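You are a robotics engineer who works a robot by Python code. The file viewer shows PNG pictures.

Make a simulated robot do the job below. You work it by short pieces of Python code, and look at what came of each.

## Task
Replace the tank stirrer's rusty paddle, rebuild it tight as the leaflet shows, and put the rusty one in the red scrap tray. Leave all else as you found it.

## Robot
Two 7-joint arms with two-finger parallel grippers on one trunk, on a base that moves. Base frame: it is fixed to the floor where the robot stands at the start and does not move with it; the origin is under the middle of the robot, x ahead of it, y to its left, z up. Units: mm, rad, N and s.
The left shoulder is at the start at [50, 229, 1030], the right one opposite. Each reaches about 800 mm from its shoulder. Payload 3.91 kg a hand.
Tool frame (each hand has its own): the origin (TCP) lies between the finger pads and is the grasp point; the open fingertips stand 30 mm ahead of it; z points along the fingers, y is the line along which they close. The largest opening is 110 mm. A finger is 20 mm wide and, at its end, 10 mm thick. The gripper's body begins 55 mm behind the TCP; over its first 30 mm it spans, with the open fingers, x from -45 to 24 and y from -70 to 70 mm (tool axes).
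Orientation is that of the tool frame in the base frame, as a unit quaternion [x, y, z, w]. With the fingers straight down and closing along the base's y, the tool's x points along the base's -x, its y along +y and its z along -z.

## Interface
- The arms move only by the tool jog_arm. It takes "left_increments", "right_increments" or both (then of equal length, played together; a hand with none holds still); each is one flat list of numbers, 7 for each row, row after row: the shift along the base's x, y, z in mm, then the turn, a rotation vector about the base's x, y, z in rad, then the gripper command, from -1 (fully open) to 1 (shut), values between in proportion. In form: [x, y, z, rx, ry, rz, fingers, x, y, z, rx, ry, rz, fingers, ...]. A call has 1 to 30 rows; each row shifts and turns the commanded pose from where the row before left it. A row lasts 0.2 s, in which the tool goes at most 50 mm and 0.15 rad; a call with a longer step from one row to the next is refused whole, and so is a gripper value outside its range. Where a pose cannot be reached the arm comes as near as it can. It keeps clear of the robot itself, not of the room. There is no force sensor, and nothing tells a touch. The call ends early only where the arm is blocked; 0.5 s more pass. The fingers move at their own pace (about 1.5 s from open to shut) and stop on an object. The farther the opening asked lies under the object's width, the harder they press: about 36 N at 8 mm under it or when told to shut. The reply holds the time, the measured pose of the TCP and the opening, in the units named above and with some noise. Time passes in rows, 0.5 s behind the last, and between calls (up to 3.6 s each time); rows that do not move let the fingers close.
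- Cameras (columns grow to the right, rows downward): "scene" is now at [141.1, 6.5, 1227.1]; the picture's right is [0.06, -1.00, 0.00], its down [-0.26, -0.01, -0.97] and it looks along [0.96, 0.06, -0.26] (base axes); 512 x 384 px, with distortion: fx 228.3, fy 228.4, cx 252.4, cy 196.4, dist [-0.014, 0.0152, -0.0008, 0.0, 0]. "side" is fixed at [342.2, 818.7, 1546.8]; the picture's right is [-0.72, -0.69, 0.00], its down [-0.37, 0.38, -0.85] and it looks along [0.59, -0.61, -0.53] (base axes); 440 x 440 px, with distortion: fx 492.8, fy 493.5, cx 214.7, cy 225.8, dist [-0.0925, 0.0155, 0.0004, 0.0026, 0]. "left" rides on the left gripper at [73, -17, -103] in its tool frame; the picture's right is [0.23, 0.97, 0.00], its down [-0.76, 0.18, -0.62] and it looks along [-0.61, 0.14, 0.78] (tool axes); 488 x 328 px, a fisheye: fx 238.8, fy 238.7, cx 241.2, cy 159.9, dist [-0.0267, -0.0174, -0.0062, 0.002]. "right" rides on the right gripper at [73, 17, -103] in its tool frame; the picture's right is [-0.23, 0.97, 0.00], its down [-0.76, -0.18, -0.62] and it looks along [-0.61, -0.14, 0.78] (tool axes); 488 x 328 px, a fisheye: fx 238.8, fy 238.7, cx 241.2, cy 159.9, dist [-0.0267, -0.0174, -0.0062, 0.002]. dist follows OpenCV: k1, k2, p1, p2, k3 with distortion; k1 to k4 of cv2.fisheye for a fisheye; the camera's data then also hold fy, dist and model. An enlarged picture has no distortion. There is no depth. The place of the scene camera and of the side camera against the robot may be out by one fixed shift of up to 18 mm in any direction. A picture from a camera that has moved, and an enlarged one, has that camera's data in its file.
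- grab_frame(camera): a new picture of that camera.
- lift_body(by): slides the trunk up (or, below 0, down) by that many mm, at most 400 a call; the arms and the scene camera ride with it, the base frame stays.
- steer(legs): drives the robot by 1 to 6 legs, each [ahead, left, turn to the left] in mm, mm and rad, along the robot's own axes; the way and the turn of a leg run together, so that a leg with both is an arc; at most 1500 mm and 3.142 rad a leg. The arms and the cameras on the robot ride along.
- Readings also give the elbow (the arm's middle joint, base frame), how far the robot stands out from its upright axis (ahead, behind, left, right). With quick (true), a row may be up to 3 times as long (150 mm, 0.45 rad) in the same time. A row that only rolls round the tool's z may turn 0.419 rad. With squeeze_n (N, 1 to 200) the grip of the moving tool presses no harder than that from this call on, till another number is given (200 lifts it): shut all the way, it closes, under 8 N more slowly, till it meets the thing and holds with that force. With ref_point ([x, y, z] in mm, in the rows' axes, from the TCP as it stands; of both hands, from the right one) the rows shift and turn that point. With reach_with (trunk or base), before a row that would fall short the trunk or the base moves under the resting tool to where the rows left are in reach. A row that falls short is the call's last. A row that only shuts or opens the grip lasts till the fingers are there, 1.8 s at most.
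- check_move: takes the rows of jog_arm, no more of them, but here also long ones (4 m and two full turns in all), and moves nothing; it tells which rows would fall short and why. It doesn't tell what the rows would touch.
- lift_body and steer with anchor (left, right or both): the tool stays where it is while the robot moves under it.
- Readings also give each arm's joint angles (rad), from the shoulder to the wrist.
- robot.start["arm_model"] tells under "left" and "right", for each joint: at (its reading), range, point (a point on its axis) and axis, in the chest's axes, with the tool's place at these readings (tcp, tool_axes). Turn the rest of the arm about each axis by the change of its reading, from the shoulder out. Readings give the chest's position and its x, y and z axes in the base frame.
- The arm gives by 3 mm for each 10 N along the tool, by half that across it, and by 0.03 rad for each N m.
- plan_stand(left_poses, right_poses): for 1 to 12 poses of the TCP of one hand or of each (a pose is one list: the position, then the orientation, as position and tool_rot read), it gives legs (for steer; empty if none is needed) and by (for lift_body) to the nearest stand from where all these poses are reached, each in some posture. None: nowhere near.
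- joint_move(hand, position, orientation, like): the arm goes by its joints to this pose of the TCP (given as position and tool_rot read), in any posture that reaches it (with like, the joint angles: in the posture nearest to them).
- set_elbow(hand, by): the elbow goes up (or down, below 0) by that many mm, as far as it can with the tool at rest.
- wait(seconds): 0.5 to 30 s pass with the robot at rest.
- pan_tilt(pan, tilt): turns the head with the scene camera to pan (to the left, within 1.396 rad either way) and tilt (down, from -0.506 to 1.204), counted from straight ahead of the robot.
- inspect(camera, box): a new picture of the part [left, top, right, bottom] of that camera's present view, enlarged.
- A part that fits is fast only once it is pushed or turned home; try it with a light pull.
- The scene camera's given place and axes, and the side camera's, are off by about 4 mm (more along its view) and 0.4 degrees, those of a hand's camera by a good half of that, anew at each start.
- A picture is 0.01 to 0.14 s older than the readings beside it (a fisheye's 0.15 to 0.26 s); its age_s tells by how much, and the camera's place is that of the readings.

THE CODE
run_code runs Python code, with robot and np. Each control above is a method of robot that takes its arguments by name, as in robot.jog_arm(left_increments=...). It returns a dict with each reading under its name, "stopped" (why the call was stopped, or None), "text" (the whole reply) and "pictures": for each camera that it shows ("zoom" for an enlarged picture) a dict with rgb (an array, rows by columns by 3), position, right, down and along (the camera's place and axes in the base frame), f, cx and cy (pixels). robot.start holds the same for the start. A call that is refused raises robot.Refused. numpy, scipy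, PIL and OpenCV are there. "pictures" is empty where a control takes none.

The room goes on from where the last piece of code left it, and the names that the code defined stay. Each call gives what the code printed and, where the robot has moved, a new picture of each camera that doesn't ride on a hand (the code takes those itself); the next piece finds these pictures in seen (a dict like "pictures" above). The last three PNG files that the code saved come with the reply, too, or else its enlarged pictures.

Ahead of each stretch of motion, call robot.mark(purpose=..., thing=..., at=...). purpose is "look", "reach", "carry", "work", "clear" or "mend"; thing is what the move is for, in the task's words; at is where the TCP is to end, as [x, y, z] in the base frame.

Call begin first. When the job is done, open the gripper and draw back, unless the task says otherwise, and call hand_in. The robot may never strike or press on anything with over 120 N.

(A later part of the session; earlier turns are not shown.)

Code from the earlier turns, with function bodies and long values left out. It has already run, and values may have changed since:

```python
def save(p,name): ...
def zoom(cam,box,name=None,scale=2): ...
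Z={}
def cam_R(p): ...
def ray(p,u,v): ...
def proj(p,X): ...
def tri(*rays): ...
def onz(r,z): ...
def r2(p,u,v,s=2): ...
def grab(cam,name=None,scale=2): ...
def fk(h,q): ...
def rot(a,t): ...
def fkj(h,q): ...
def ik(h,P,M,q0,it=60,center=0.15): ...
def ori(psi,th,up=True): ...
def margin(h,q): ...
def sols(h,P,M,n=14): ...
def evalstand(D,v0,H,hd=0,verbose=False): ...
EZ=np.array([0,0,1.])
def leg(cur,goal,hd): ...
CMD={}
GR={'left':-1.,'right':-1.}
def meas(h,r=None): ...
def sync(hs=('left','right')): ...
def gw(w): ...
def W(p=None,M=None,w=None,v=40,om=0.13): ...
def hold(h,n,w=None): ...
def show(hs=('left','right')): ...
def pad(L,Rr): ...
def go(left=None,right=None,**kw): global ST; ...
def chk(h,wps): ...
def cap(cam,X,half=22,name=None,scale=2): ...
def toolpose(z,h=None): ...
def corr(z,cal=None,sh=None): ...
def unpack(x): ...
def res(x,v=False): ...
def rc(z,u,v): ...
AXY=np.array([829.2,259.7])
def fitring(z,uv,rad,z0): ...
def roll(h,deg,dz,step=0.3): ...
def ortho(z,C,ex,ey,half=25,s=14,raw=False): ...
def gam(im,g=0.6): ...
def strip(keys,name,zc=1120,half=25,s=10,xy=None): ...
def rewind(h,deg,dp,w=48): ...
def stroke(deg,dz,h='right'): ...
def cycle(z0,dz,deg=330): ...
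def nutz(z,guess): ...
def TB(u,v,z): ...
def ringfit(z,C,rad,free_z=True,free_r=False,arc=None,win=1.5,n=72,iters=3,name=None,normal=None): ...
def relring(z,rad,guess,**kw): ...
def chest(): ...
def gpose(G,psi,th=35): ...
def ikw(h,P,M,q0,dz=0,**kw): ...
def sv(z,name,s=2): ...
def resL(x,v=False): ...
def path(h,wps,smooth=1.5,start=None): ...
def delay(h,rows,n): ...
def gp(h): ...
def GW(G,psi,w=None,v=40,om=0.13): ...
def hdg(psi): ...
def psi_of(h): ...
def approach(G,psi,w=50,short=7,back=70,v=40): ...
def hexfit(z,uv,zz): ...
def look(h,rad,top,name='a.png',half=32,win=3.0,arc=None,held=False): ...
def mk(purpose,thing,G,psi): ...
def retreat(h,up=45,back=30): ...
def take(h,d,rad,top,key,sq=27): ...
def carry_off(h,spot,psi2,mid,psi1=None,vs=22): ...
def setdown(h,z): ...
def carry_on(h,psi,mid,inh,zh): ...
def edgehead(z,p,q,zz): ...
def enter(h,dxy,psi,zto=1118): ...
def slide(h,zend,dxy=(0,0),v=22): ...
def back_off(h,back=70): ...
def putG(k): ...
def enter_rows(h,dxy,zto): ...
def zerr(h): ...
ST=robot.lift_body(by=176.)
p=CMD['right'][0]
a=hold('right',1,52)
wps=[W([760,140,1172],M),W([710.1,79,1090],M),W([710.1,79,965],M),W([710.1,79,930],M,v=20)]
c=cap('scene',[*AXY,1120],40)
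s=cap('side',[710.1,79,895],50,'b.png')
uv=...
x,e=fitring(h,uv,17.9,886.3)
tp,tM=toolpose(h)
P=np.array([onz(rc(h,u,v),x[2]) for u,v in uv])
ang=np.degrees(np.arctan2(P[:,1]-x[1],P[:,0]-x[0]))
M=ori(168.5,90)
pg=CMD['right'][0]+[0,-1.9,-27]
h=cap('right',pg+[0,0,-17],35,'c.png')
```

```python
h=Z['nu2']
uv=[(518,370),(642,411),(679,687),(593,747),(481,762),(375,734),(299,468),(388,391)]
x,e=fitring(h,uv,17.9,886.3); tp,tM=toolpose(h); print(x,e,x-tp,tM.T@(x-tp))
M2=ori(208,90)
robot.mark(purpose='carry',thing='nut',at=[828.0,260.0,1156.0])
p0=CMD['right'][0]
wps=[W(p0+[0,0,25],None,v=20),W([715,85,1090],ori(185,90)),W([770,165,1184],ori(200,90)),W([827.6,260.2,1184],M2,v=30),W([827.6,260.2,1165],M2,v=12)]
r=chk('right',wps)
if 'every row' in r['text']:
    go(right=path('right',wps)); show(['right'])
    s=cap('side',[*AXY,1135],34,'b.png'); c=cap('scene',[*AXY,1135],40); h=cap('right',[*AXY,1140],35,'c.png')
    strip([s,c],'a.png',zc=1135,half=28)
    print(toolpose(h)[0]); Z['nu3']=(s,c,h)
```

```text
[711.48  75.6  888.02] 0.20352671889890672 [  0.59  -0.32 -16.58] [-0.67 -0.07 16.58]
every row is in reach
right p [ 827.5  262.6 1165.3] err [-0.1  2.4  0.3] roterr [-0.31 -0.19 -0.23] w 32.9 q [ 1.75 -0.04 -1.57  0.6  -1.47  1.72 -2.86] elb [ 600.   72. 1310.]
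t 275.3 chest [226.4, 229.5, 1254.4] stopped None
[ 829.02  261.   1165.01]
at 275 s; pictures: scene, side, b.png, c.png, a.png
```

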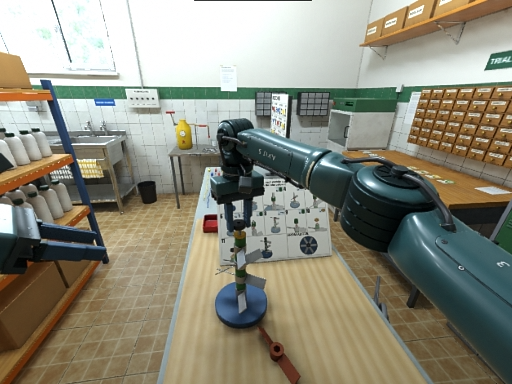

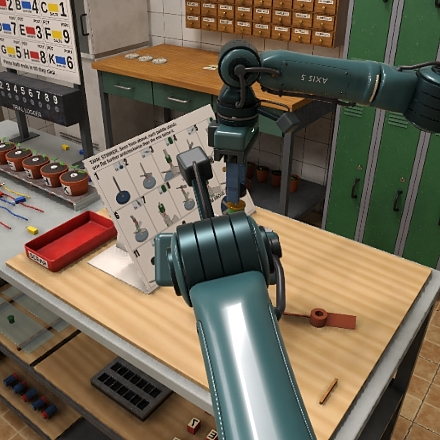

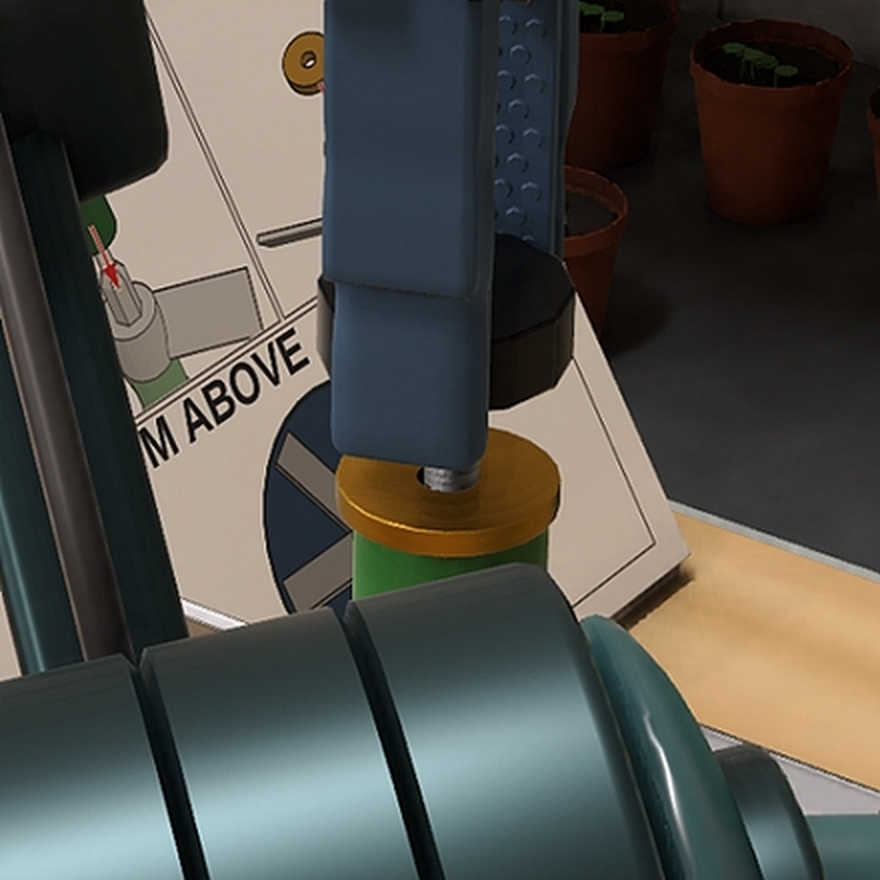

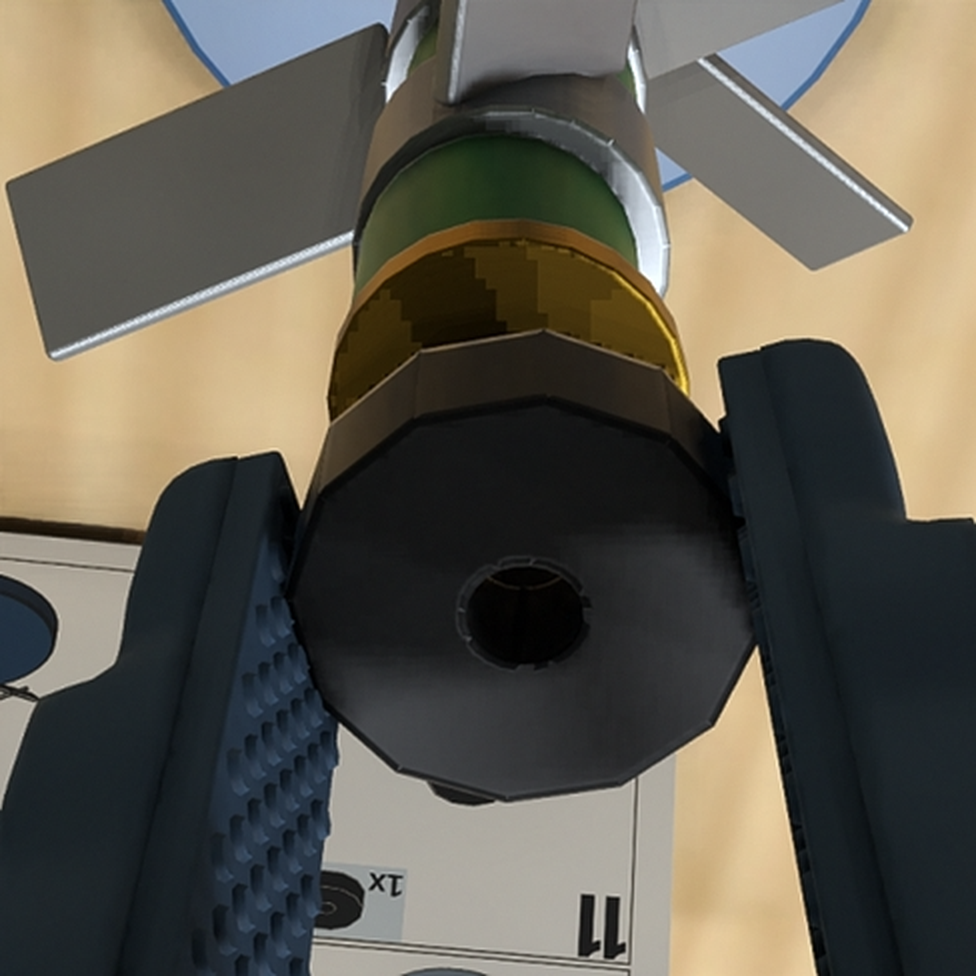

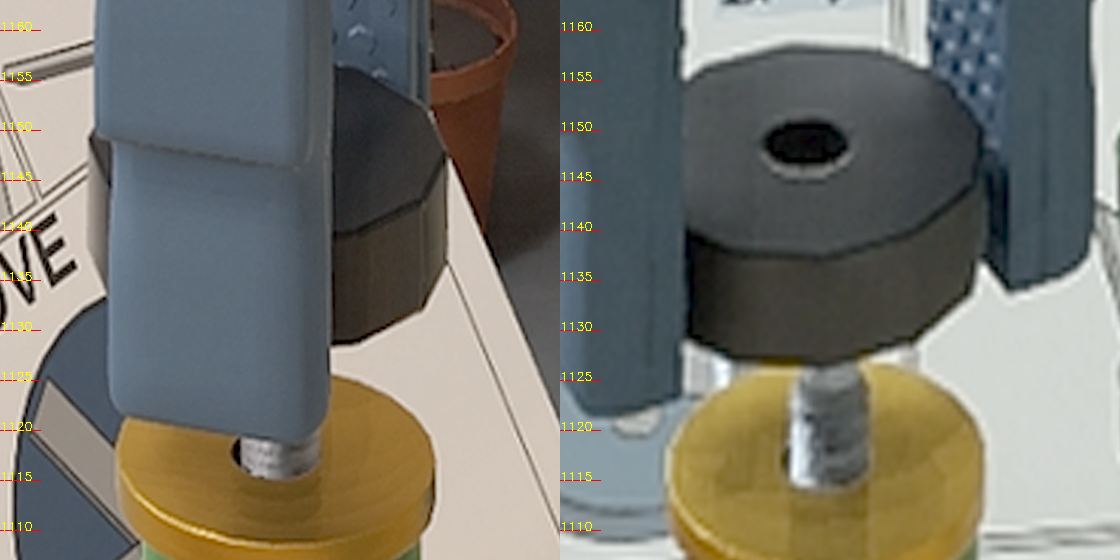

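```python
s=cap('side',[*AXY,1135],34); c=cap('scene',[*AXY,1135],40)
strip([s,c],'a.png',zc=1135,half=28); print(nutz(c,1148))
```

```text
1148.7421167089526
at 275 s; pictures: a.png
```

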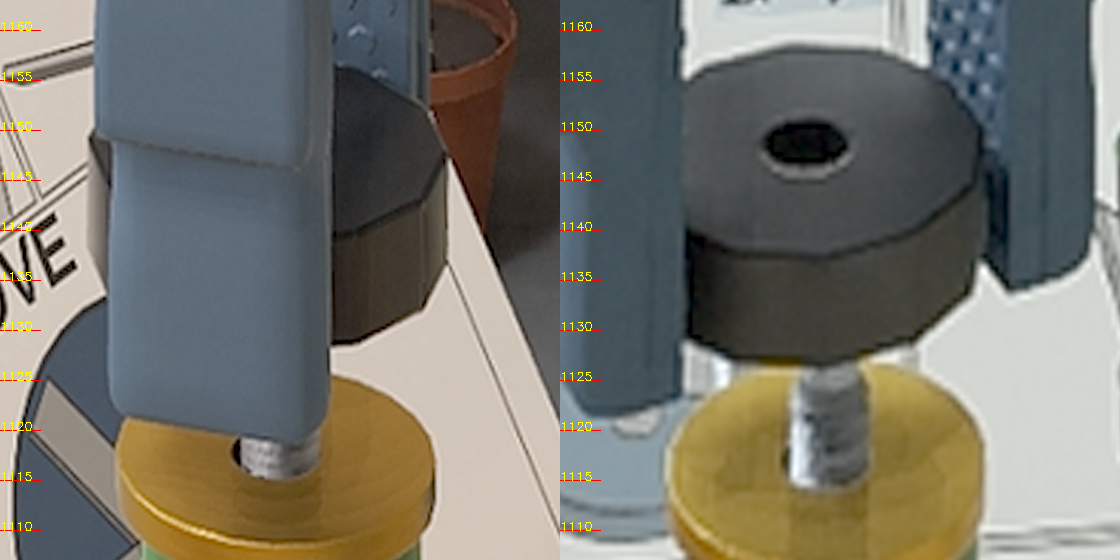

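```python
p=CMD['right'][0]+[0.4,-1.4,-5]
go(right=path('right',[W(p,v=4)],smooth=1)); show(['right'])
s=cap('side',[*AXY,1133],34); c=cap('scene',[*AXY,1133],40)
strip([s,c],'a.png',zc=1133,half=28); print(nutz(c,1143))
```

```text
right p [ 828.5  259.4 1160.2] err [0.5 0.6 0.2] roterr [-0.31 -0.19 -0.23] w 32.9 q [ 1.74 -0.03 -1.57  0.62 -1.47  1.71 -2.85] elb [ 600.   68. 1308.]
t 276.3 chest [226.4, 229.4, 1254.4] stopped None
1143.5825358016068
at 276 s; pictures: scene, side, a.png
```

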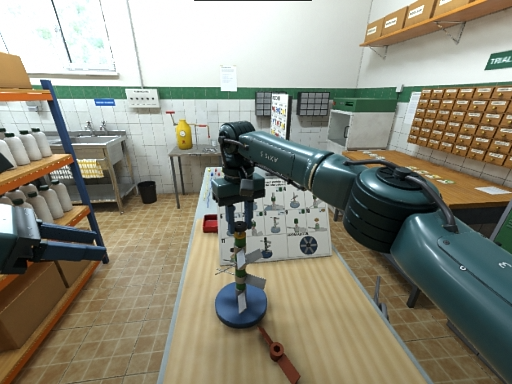

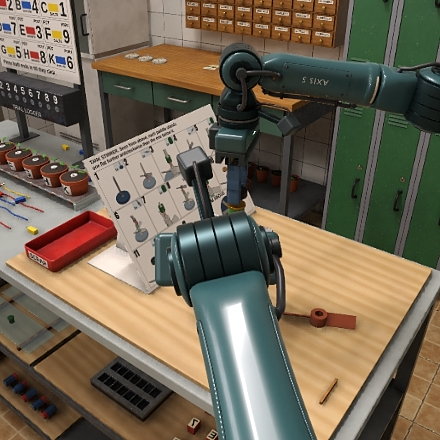

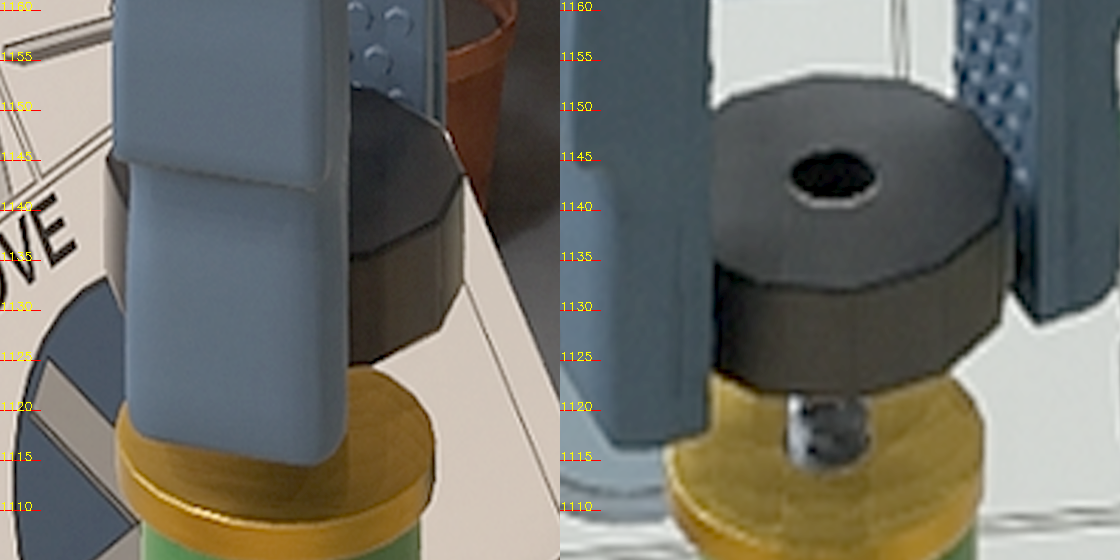

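```python
p=CMD['right'][0]+[0.1,0.2,-7]
go(right=path('right',[W(p,v=2)],smooth=1)); show(['right'])
s=cap('side',[*AXY,1130],34); c=cap('scene',[*AXY,1130],40)
strip([s,c],'a.png',zc=1130,half=28); print(nutz(c,1138),CMD['right'][0])
```

```text
right p [ 827.3  259.3 1152.8] err [-0.8  0.3 -0.2] roterr [-0.28 -0.31 -0.46] w 33.2 q [ 1.73 -0.02 -1.57  0.64 -1.48  1.7  -2.85] elb [ 597.   65. 1307.]
t 277.5 chest [226.1, 229.3, 1254.5] stopped None
1137.7798532354902 [ 828.1  259.  1153. ]
at 278 s; pictures: scene, side, a.png
```

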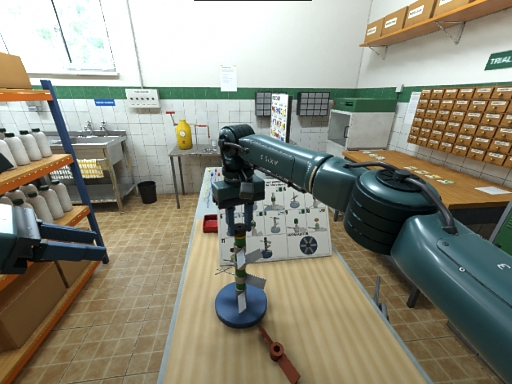

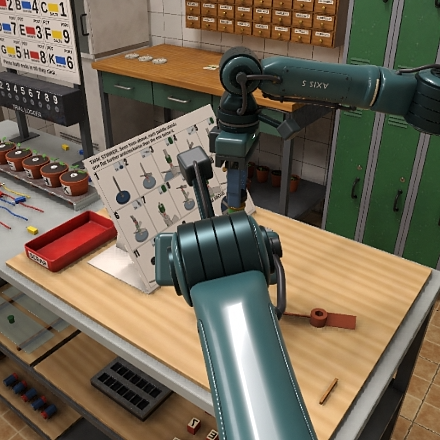

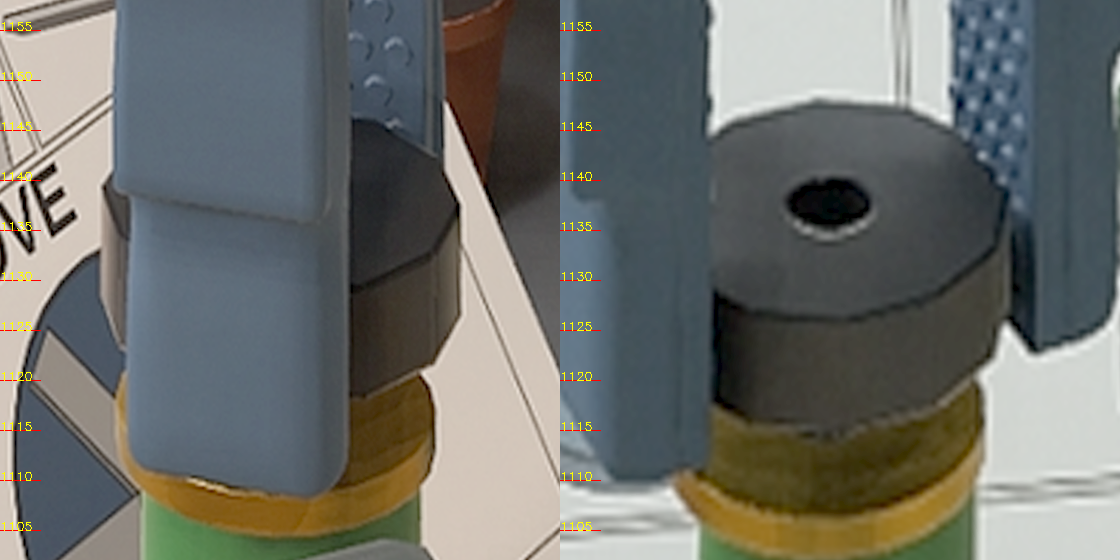

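```python
robot.mark(purpose='work',thing='nut',at=[828.3,259.2,1149.0])
b=roll('right',-330,-1.5,0.3); b[:,:2]=np.outer(b[:,5]/b[:,5].sum(),[0.3,0.2])
go(right=b); show(['right'])
s=cap('side',[*AXY,1130],34); c=cap('scene',[*AXY,1130],40)
strip([s,c],'a.png',zc=1130,half=28); print(nutz(c,1137),CMD['right'][0])
```

```text
right p [ 829.4  259.3 1151.9] err [1.  0.1 0.4] roterr [-0.3  -0.17 -0.61] w 32.6 q [ 1.79 -0.03 -1.76  0.63 -1.29  1.64  2.9 ] elb [ 597.   71. 1316.]
t 282.1 chest [224.8, 228.8, 1251.8] stopped None
1136.5171550094517 [ 828.4  259.2 1151.5]
at 282 s; pictures: scene, side, a.png
```

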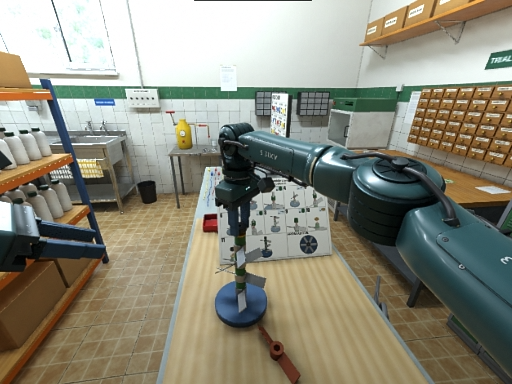

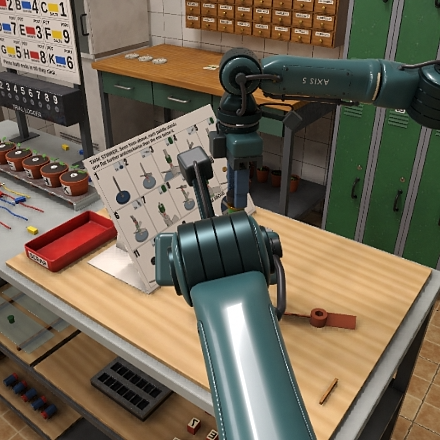

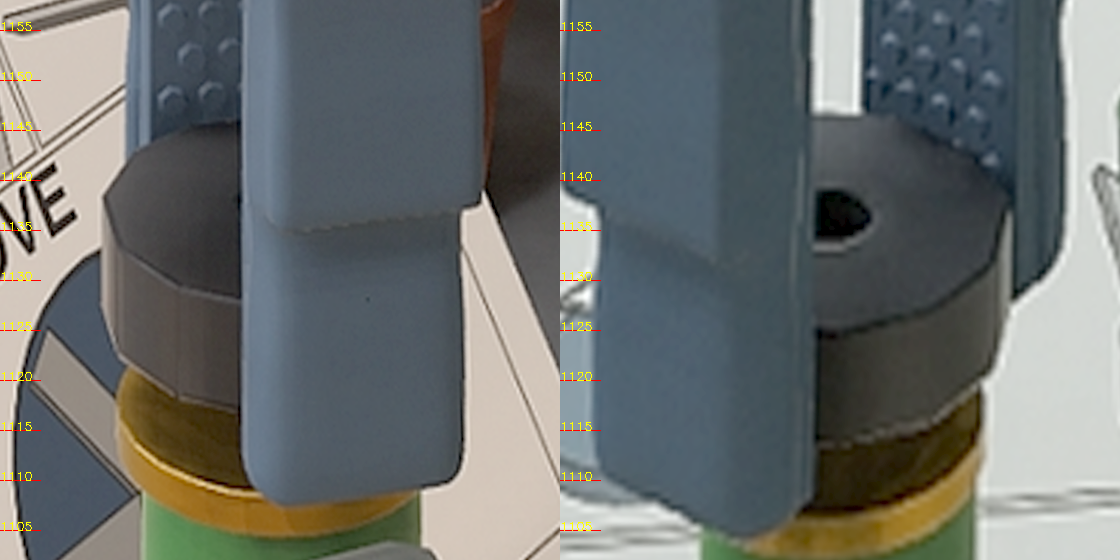

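```python
def tighten(z0,dz,deg=330,back=330):
    a=rewind('right',back,np.array([828.5,259.3,z0])-CMD['right'][0]); go(right=a)
    c0=cap('scene',[*AXY,1130],40); print('before',nutz(c0,z0-16.3))
    go(right=stroke(-deg,dz)); show(['right'])
    s=cap('side',[*AXY,1130],34); c=cap('scene',[*AXY,1130],40); print('after',nutz(c,z0-16.3+dz))
    return s,c,c0
s,c,c0=tighten(1152.3,-1.2)
strip([s,c,c0],'a.png',zc=1130,half=25)
if ST['stopped'] is None and nutz(c,1135.3)<1136.0:
    s,c,c0=tighten(1151.2,-1.2)
    strip([s,c,c0],'b.png',zc=1130,half=25)
```

```text
before 1136.4956788023137
right p [ 829.5  259.5 1150.5] err [ 1.   0.2 -0.6] roterr [-0.36 -0.07 -0.36] w 34.3 q [ 1.78 -0.03 -1.73  0.64 -1.32  1.64  2.9 ] elb [ 601.   66. 1315.]
t 290.7 chest [226.4, 229.2, 1255.2] stopped None
after 1135.2849111202977
before 1135.3959825912289
right p [ 826.8  259.1 1151. ] err [-1.7 -0.2  1. ] roterr [ 0.    0.   -0.51] w 35.1 q [ 1.78 -0.03 -1.73  0.63 -1.31  1.64  2.9 ] elb [ 601.   64. 1314.]
t 299.2 chest [224.8, 228.6, 1252.6] stopped None
after 1134.1604661389622
at 299 s; pictures: scene, side, a.png, b.png
```

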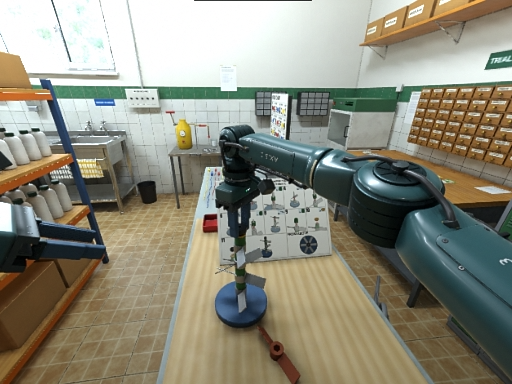

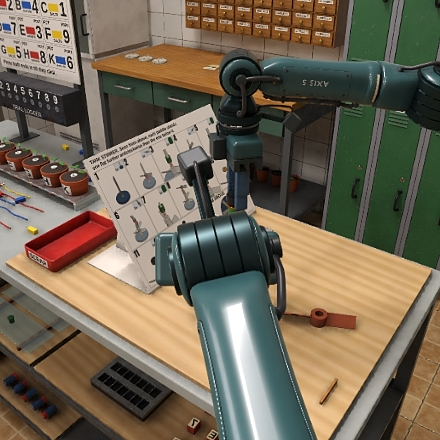

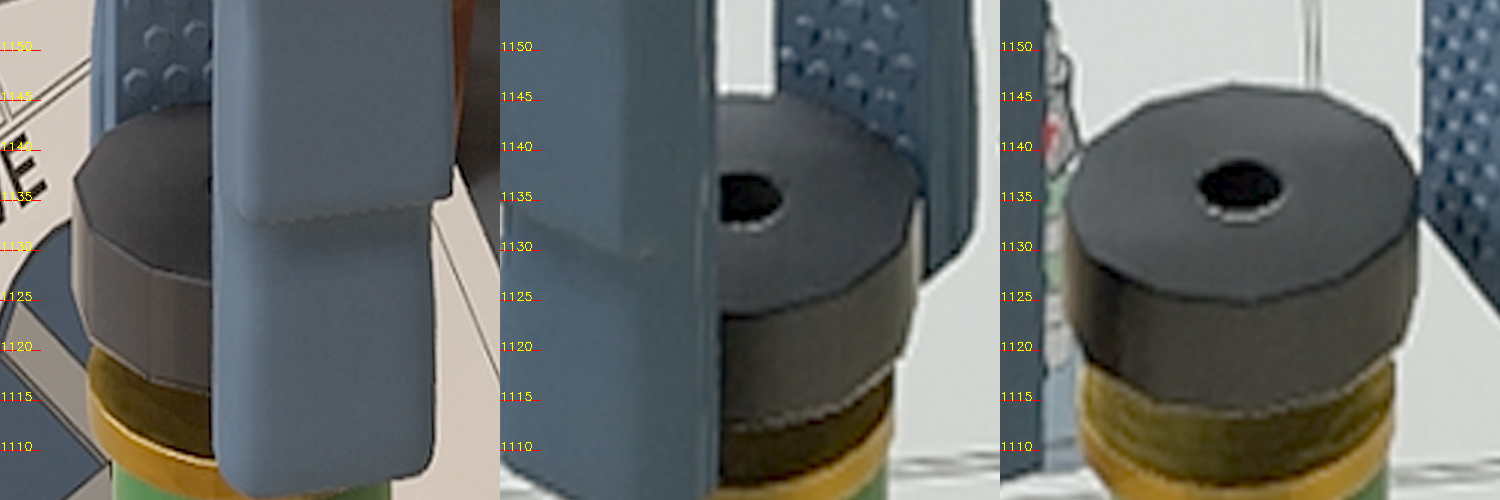

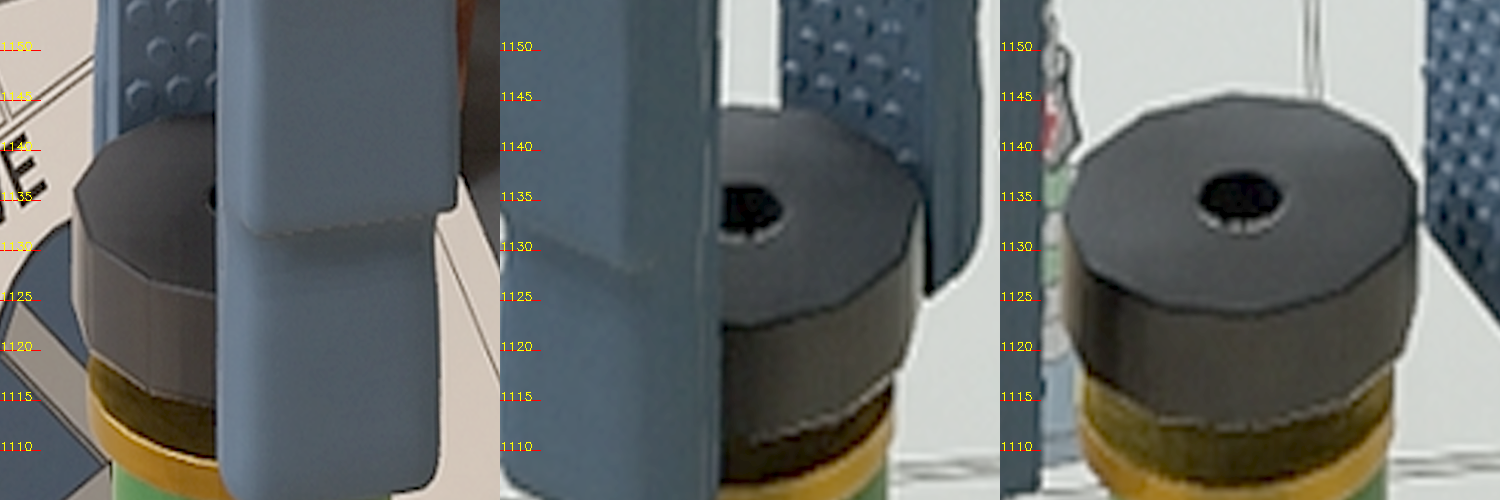

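```python
h=cap('right',[*AXY,1134],30,'c.png'); Z['nu5']=h; print(toolpose(h))
Z['pre_tight_side']=grab('side'); Z['pre_tight_scene']=cap('scene',[*AXY,1000],150,'a.png')
```

```text
(array([ 829.62,  259.71, 1150.98]), array([[-0.54, -0.84,  0.  ],
       [-0.84,  0.54, -0.  ],
       [-0.  , -0.  , -1.  ]]))
at 299 s; pictures: c.png, a.png
```

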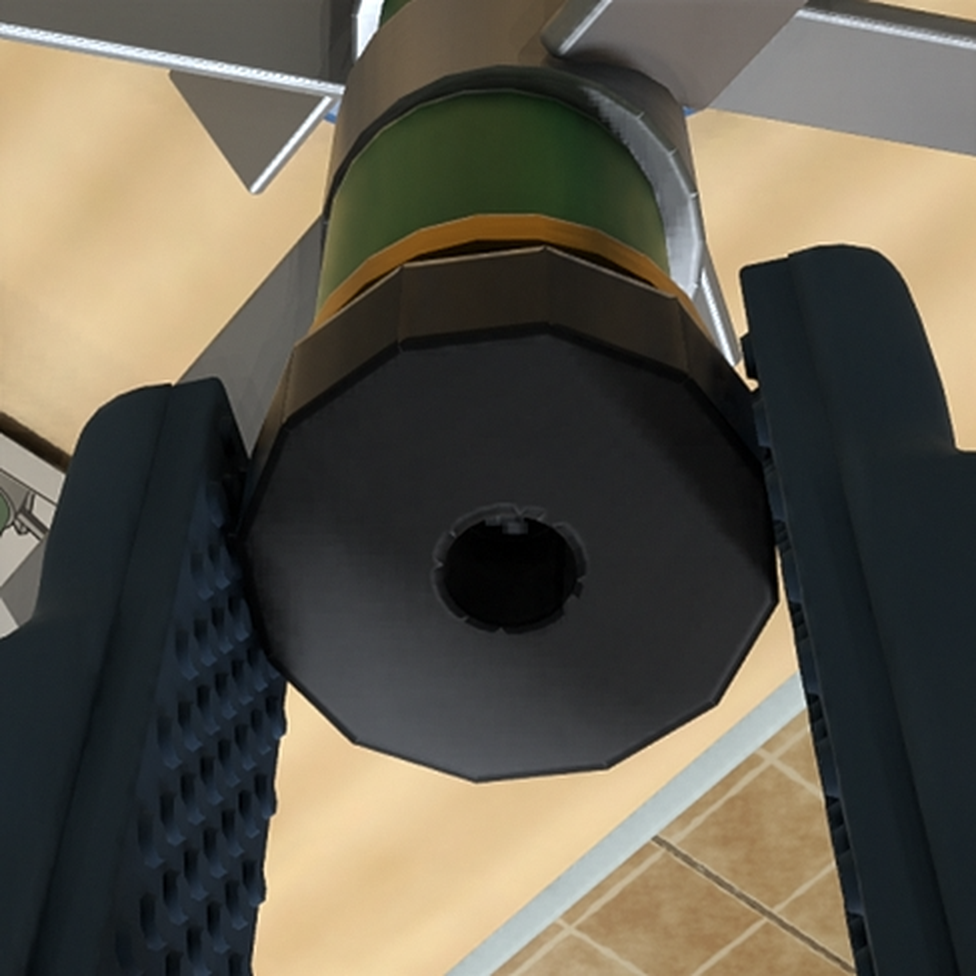

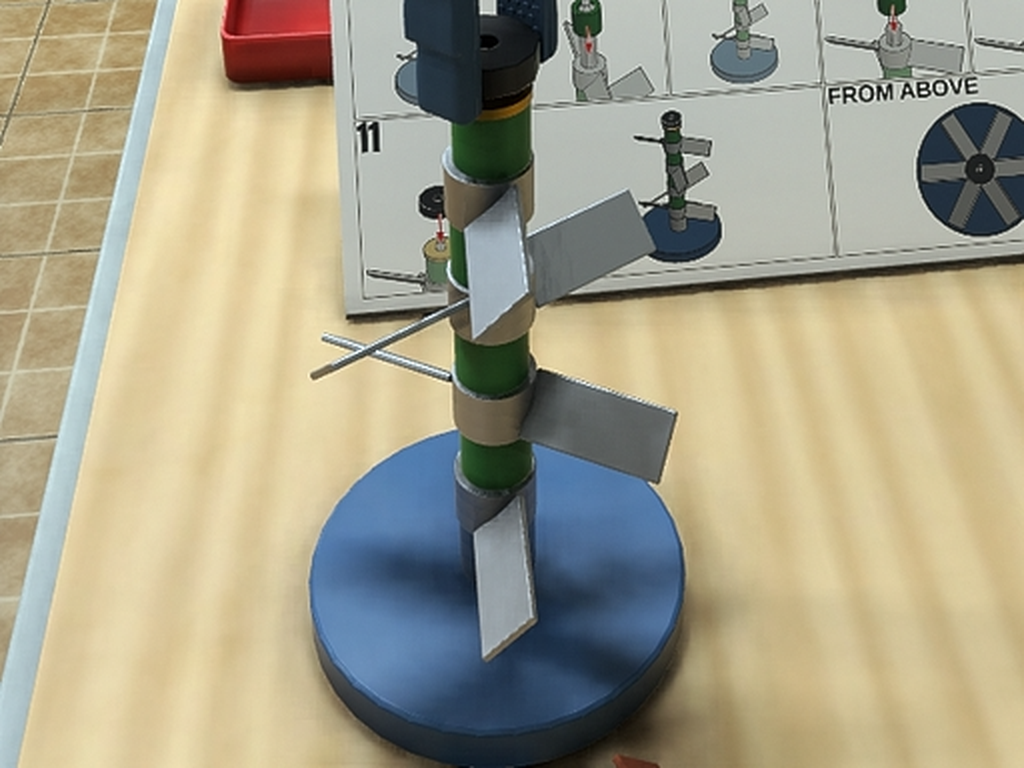

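```python
h=Z['nu5']
uv=[(550,322),(688,371),(776,598),(716,707),(610,769),(476,782),(355,743),(283,424),(398,339)]
x,e=fitring(h,uv,17.9,1134); tp,tM=toolpose(h); print(x,e,x-tp)
P=np.array([onz(rc(h,u,v),x[2]) for u,v in uv]); ang=np.degrees(np.arctan2(P[:,1]-x[1],P[:,0]-x[0])); print(ang%30, np.degrees(np.arctan2(tM[1,1],tM[0,1]))%30)
s=cap('side',[*AXY,1130],34)
strip(['n4','n3',s],'a.png',zc=1125,half=25)
```

```text
[ 830.1   260.31 1135.37] 0.29850840390625777 [  0.48   0.6  -15.6 ]
[7.31 8.12 7.69 6.44 7.78 7.35 8.09 7.4  7.08] 27.376362457197786
at 299 s; pictures: a.png
```

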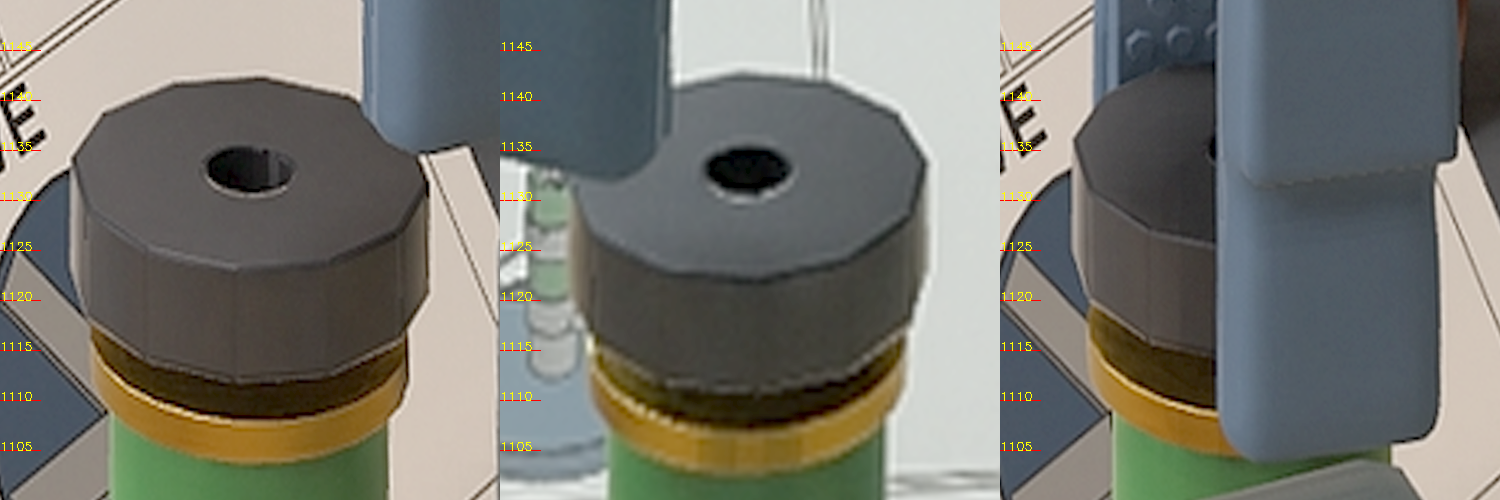

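```python
s,c,c0=tighten(1150.0,-0.9,deg=250,back=325)
h=cap('right',[*AXY,1134],30,'c.png'); Z['nu6']=h
strip([s,c,c0],'a.png',zc=1125,half=25)
cap('scene',[*AXY,1000],150,'b.png');
```

```text
before 1134.1913417052215
right p [ 829.8  259.6 1149.3] err [1.3 0.3 0.2] roterr [-0.05 -0.11 -0.39] w 33.4 q [ 1.76 -0.02 -1.68  0.65 -1.37  1.65  1.6 ] elb [ 601.   66. 1310.]
t 306.9 chest [225.5, 228.8, 1255.2] stopped None
after 1133.2917256922085
at 307 s; pictures: scene, side, c.png, a.png, b.png
```

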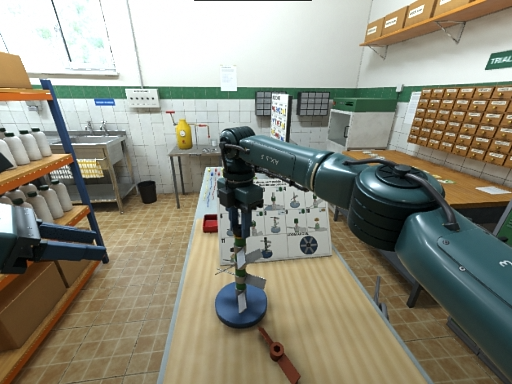

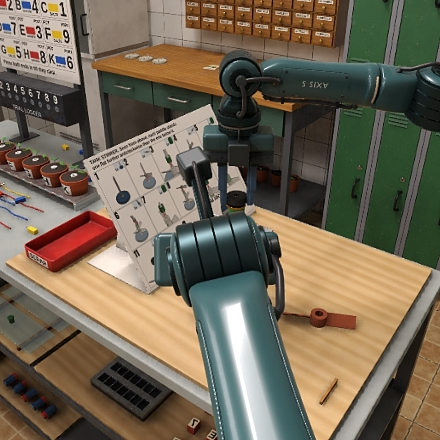

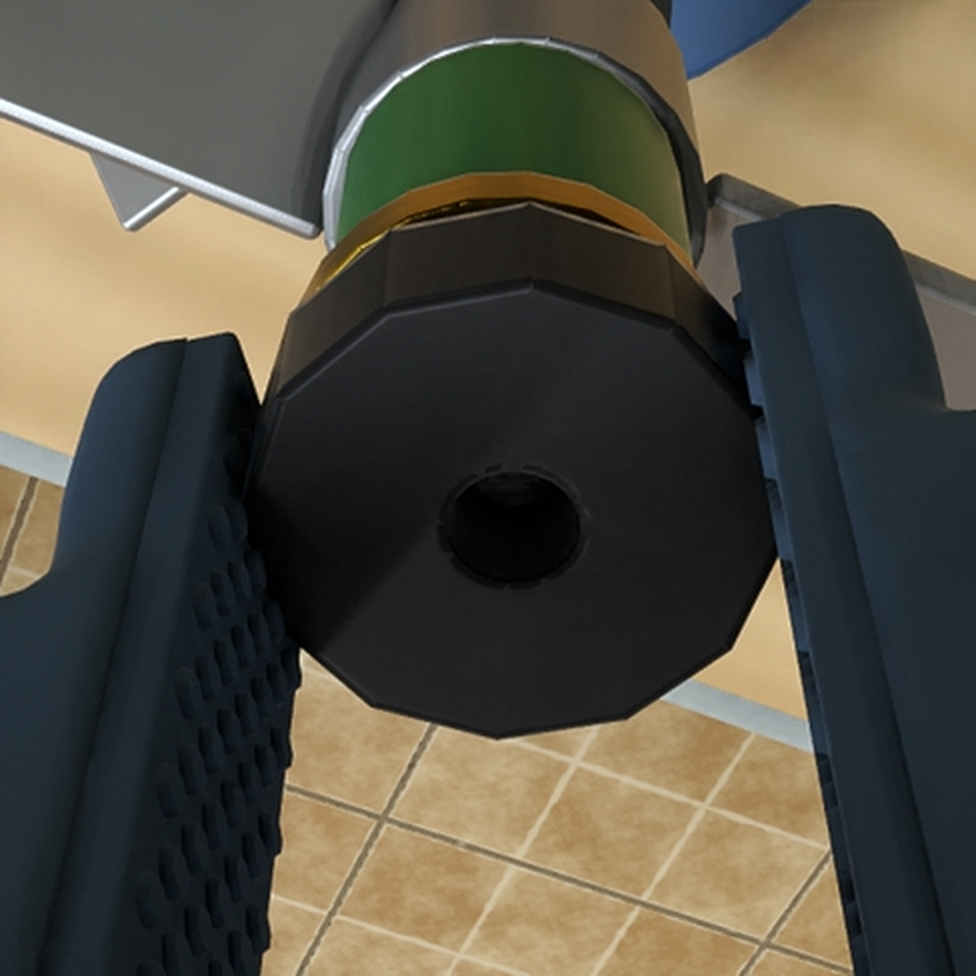

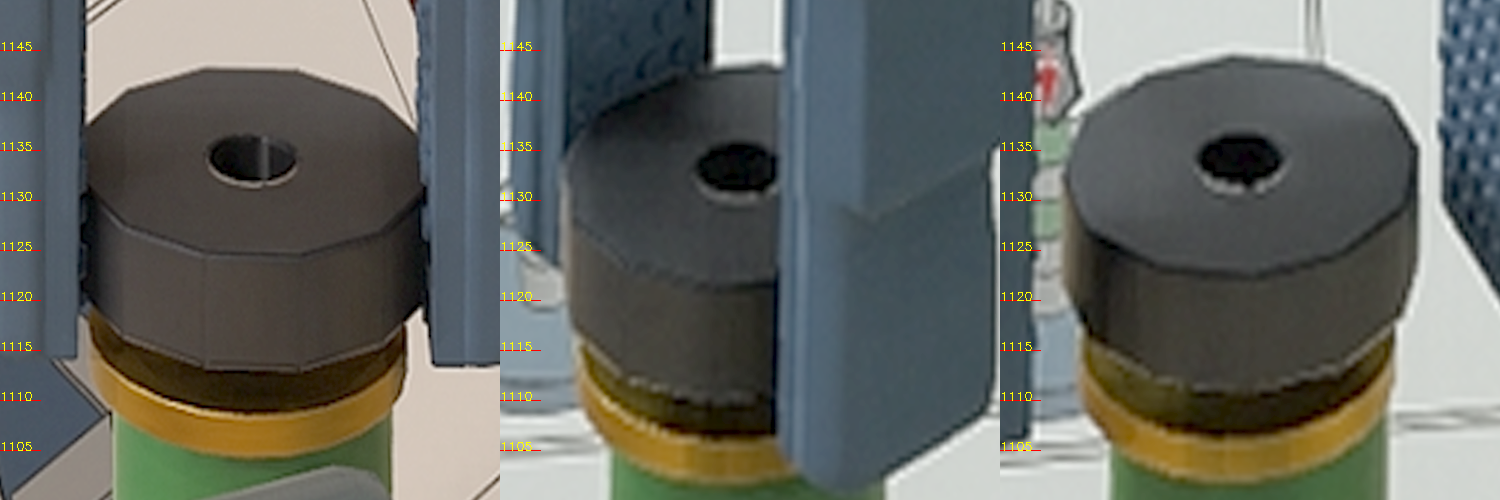

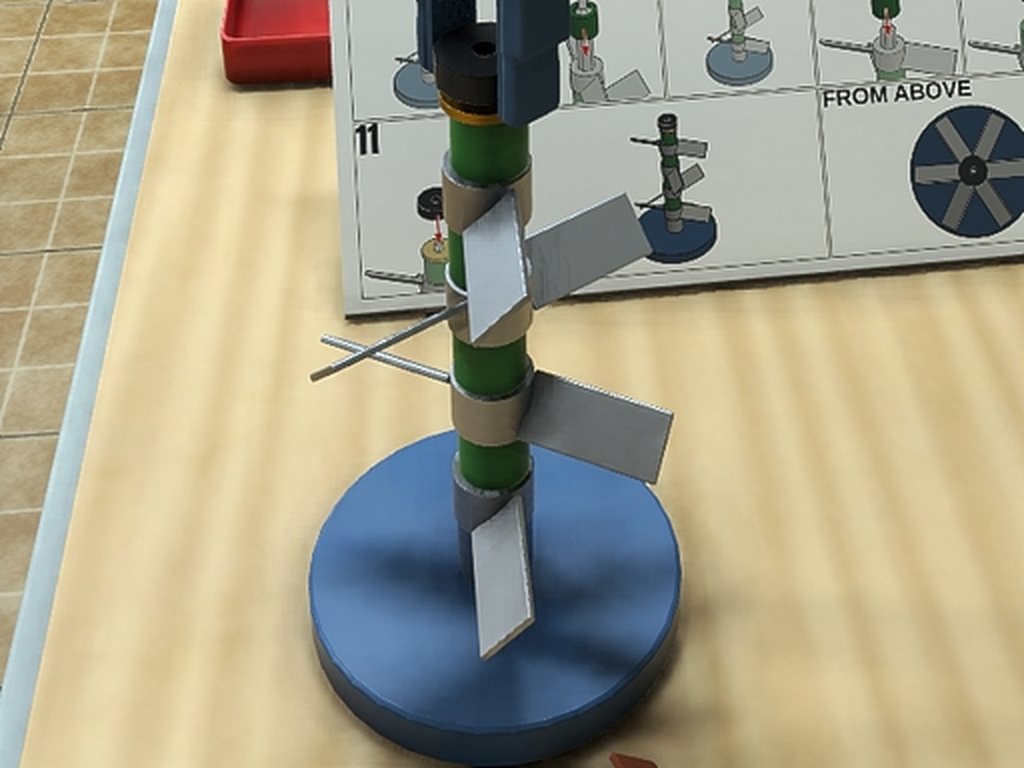

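```python
def nuts(z,guess=1133.5):
    """height of the nut's bore centre in a side picture"""
    im=ortho(z,[*AXY,guess],cam_R(z)[:,0],EZ,8,20).astype(float).mean(2); return im
go(right=roll('right',-76,-0.25,0.25)); show(['right'])
s=cap('side',[*AXY,1130],34); c=cap('scene',[*AXY,1130],40); print(nutz(c,1133))
h=cap('right',[*AXY,1134],30,'c.png'); Z['nu7']=h
strip(['n4',s,c],'a.png',zc=1125,half=25)
```

```text
right p [ 828.4  260.2 1148.6] err [-0.1   0.9  -0.25] roterr [-0.11  0.2  -0.28] w 33.4 q [ 1.77 -0.03 -1.72  0.64 -1.33  1.64  2.92] elb [ 601.   66. 1312.]
t 308.7 chest [225.7, 227.8, 1254.3] stopped None
1133.0588977702987
at 309 s; pictures: scene, side, c.png, a.png
```

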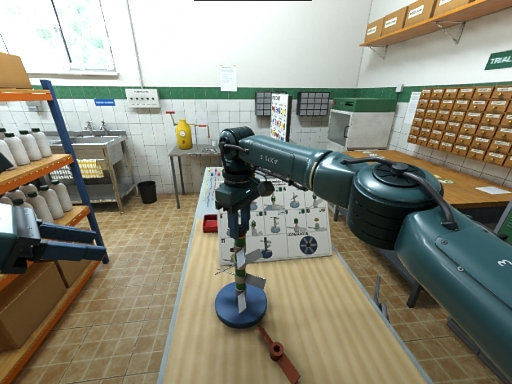

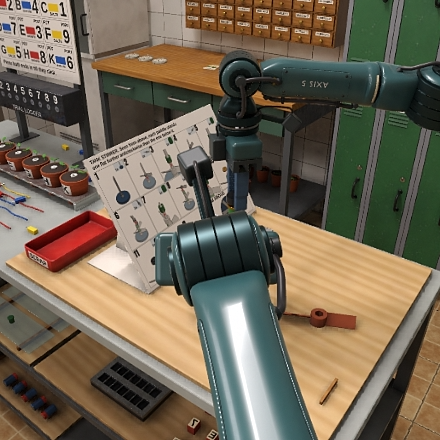

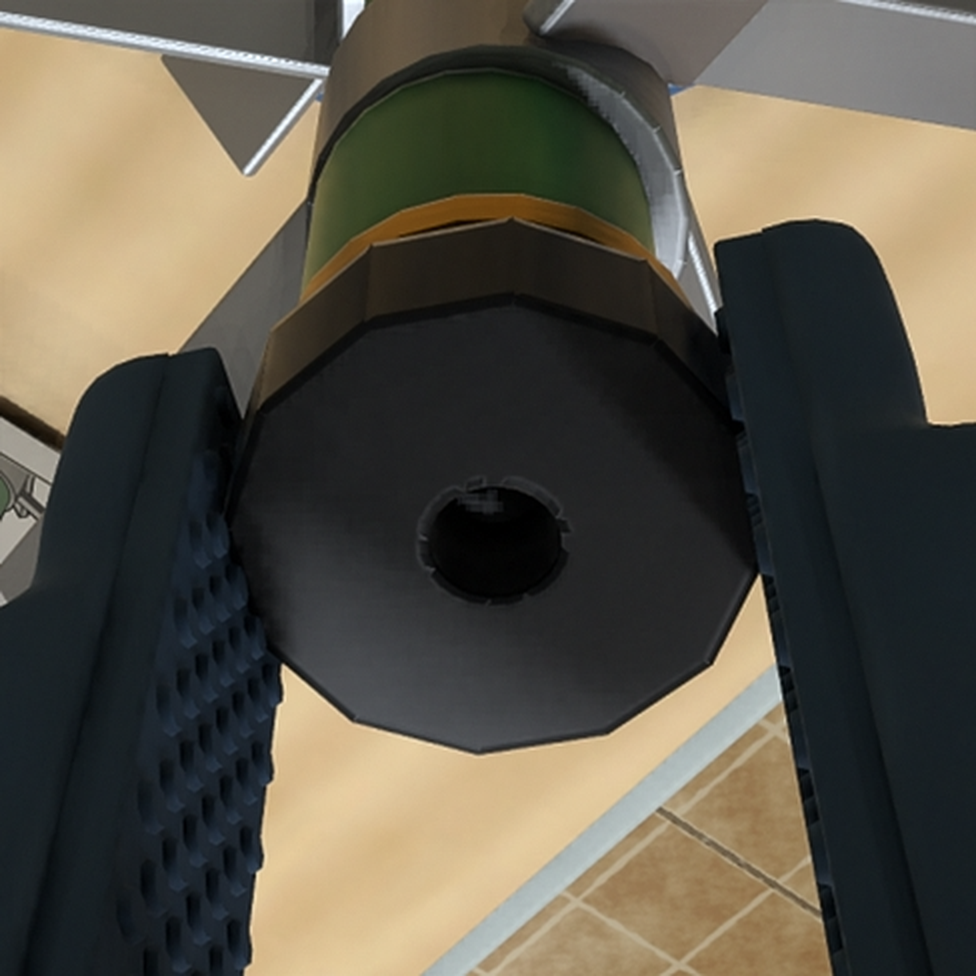

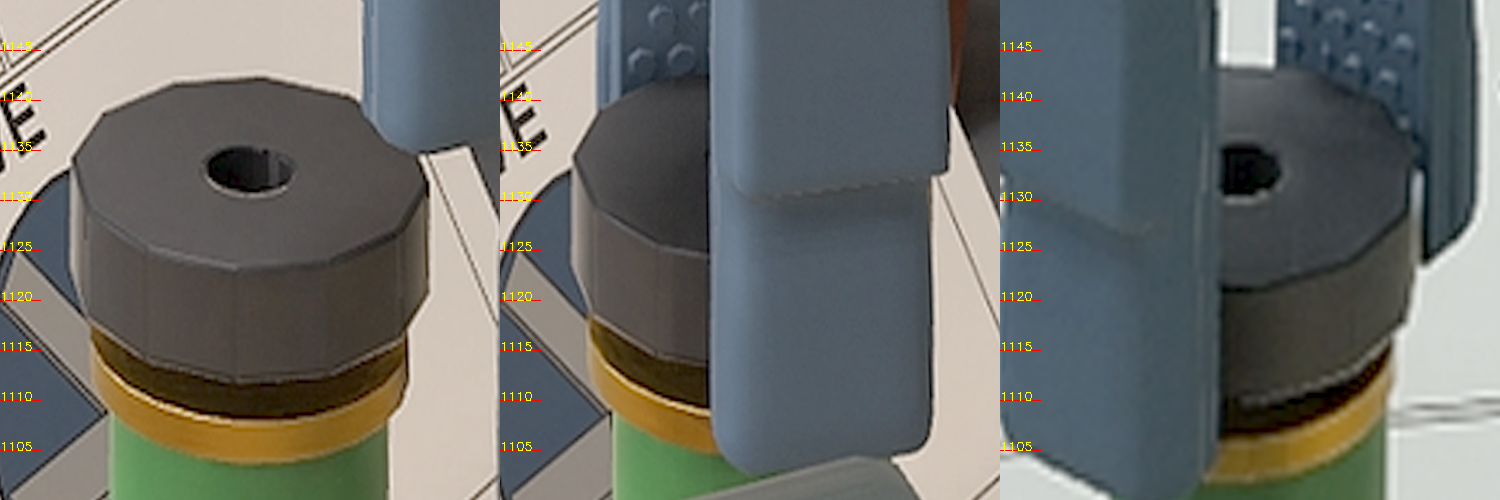

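```python
a=rewind('right',328,np.array([828.5,259.3,1149.2])-CMD['right'][0]); go(right=a)
s0=cap('side',[*AXY,1130],34)
go(right=stroke(-140,-0.5)); show(['right'])
s=cap('side',[*AXY,1130],34); c=cap('scene',[*AXY,1130],40); print(nutz(c,1133))
h=cap('right',[*AXY,1134],30,'c.png'); Z['nu8']=h
strip(['n4',s0,s,c],'a.png',zc=1125,half=22)
cap('scene',[*AXY,1000],150,'b.png');
```

```text
right p [ 828.3  259.6 1147.7] err [-0.2  0.3 -1. ] roterr [0.04 0.16 0.09] w 32.3 q [ 1.73 -0.02 -1.59  0.64 -1.45  1.68 -0.36] elb [ 603.   64. 1302.]
t 315.3 chest [227.3, 228.3, 1254.8] stopped None
1132.5278403275333
at 315 s; pictures: scene, side, c.png, a.png, b.png
```

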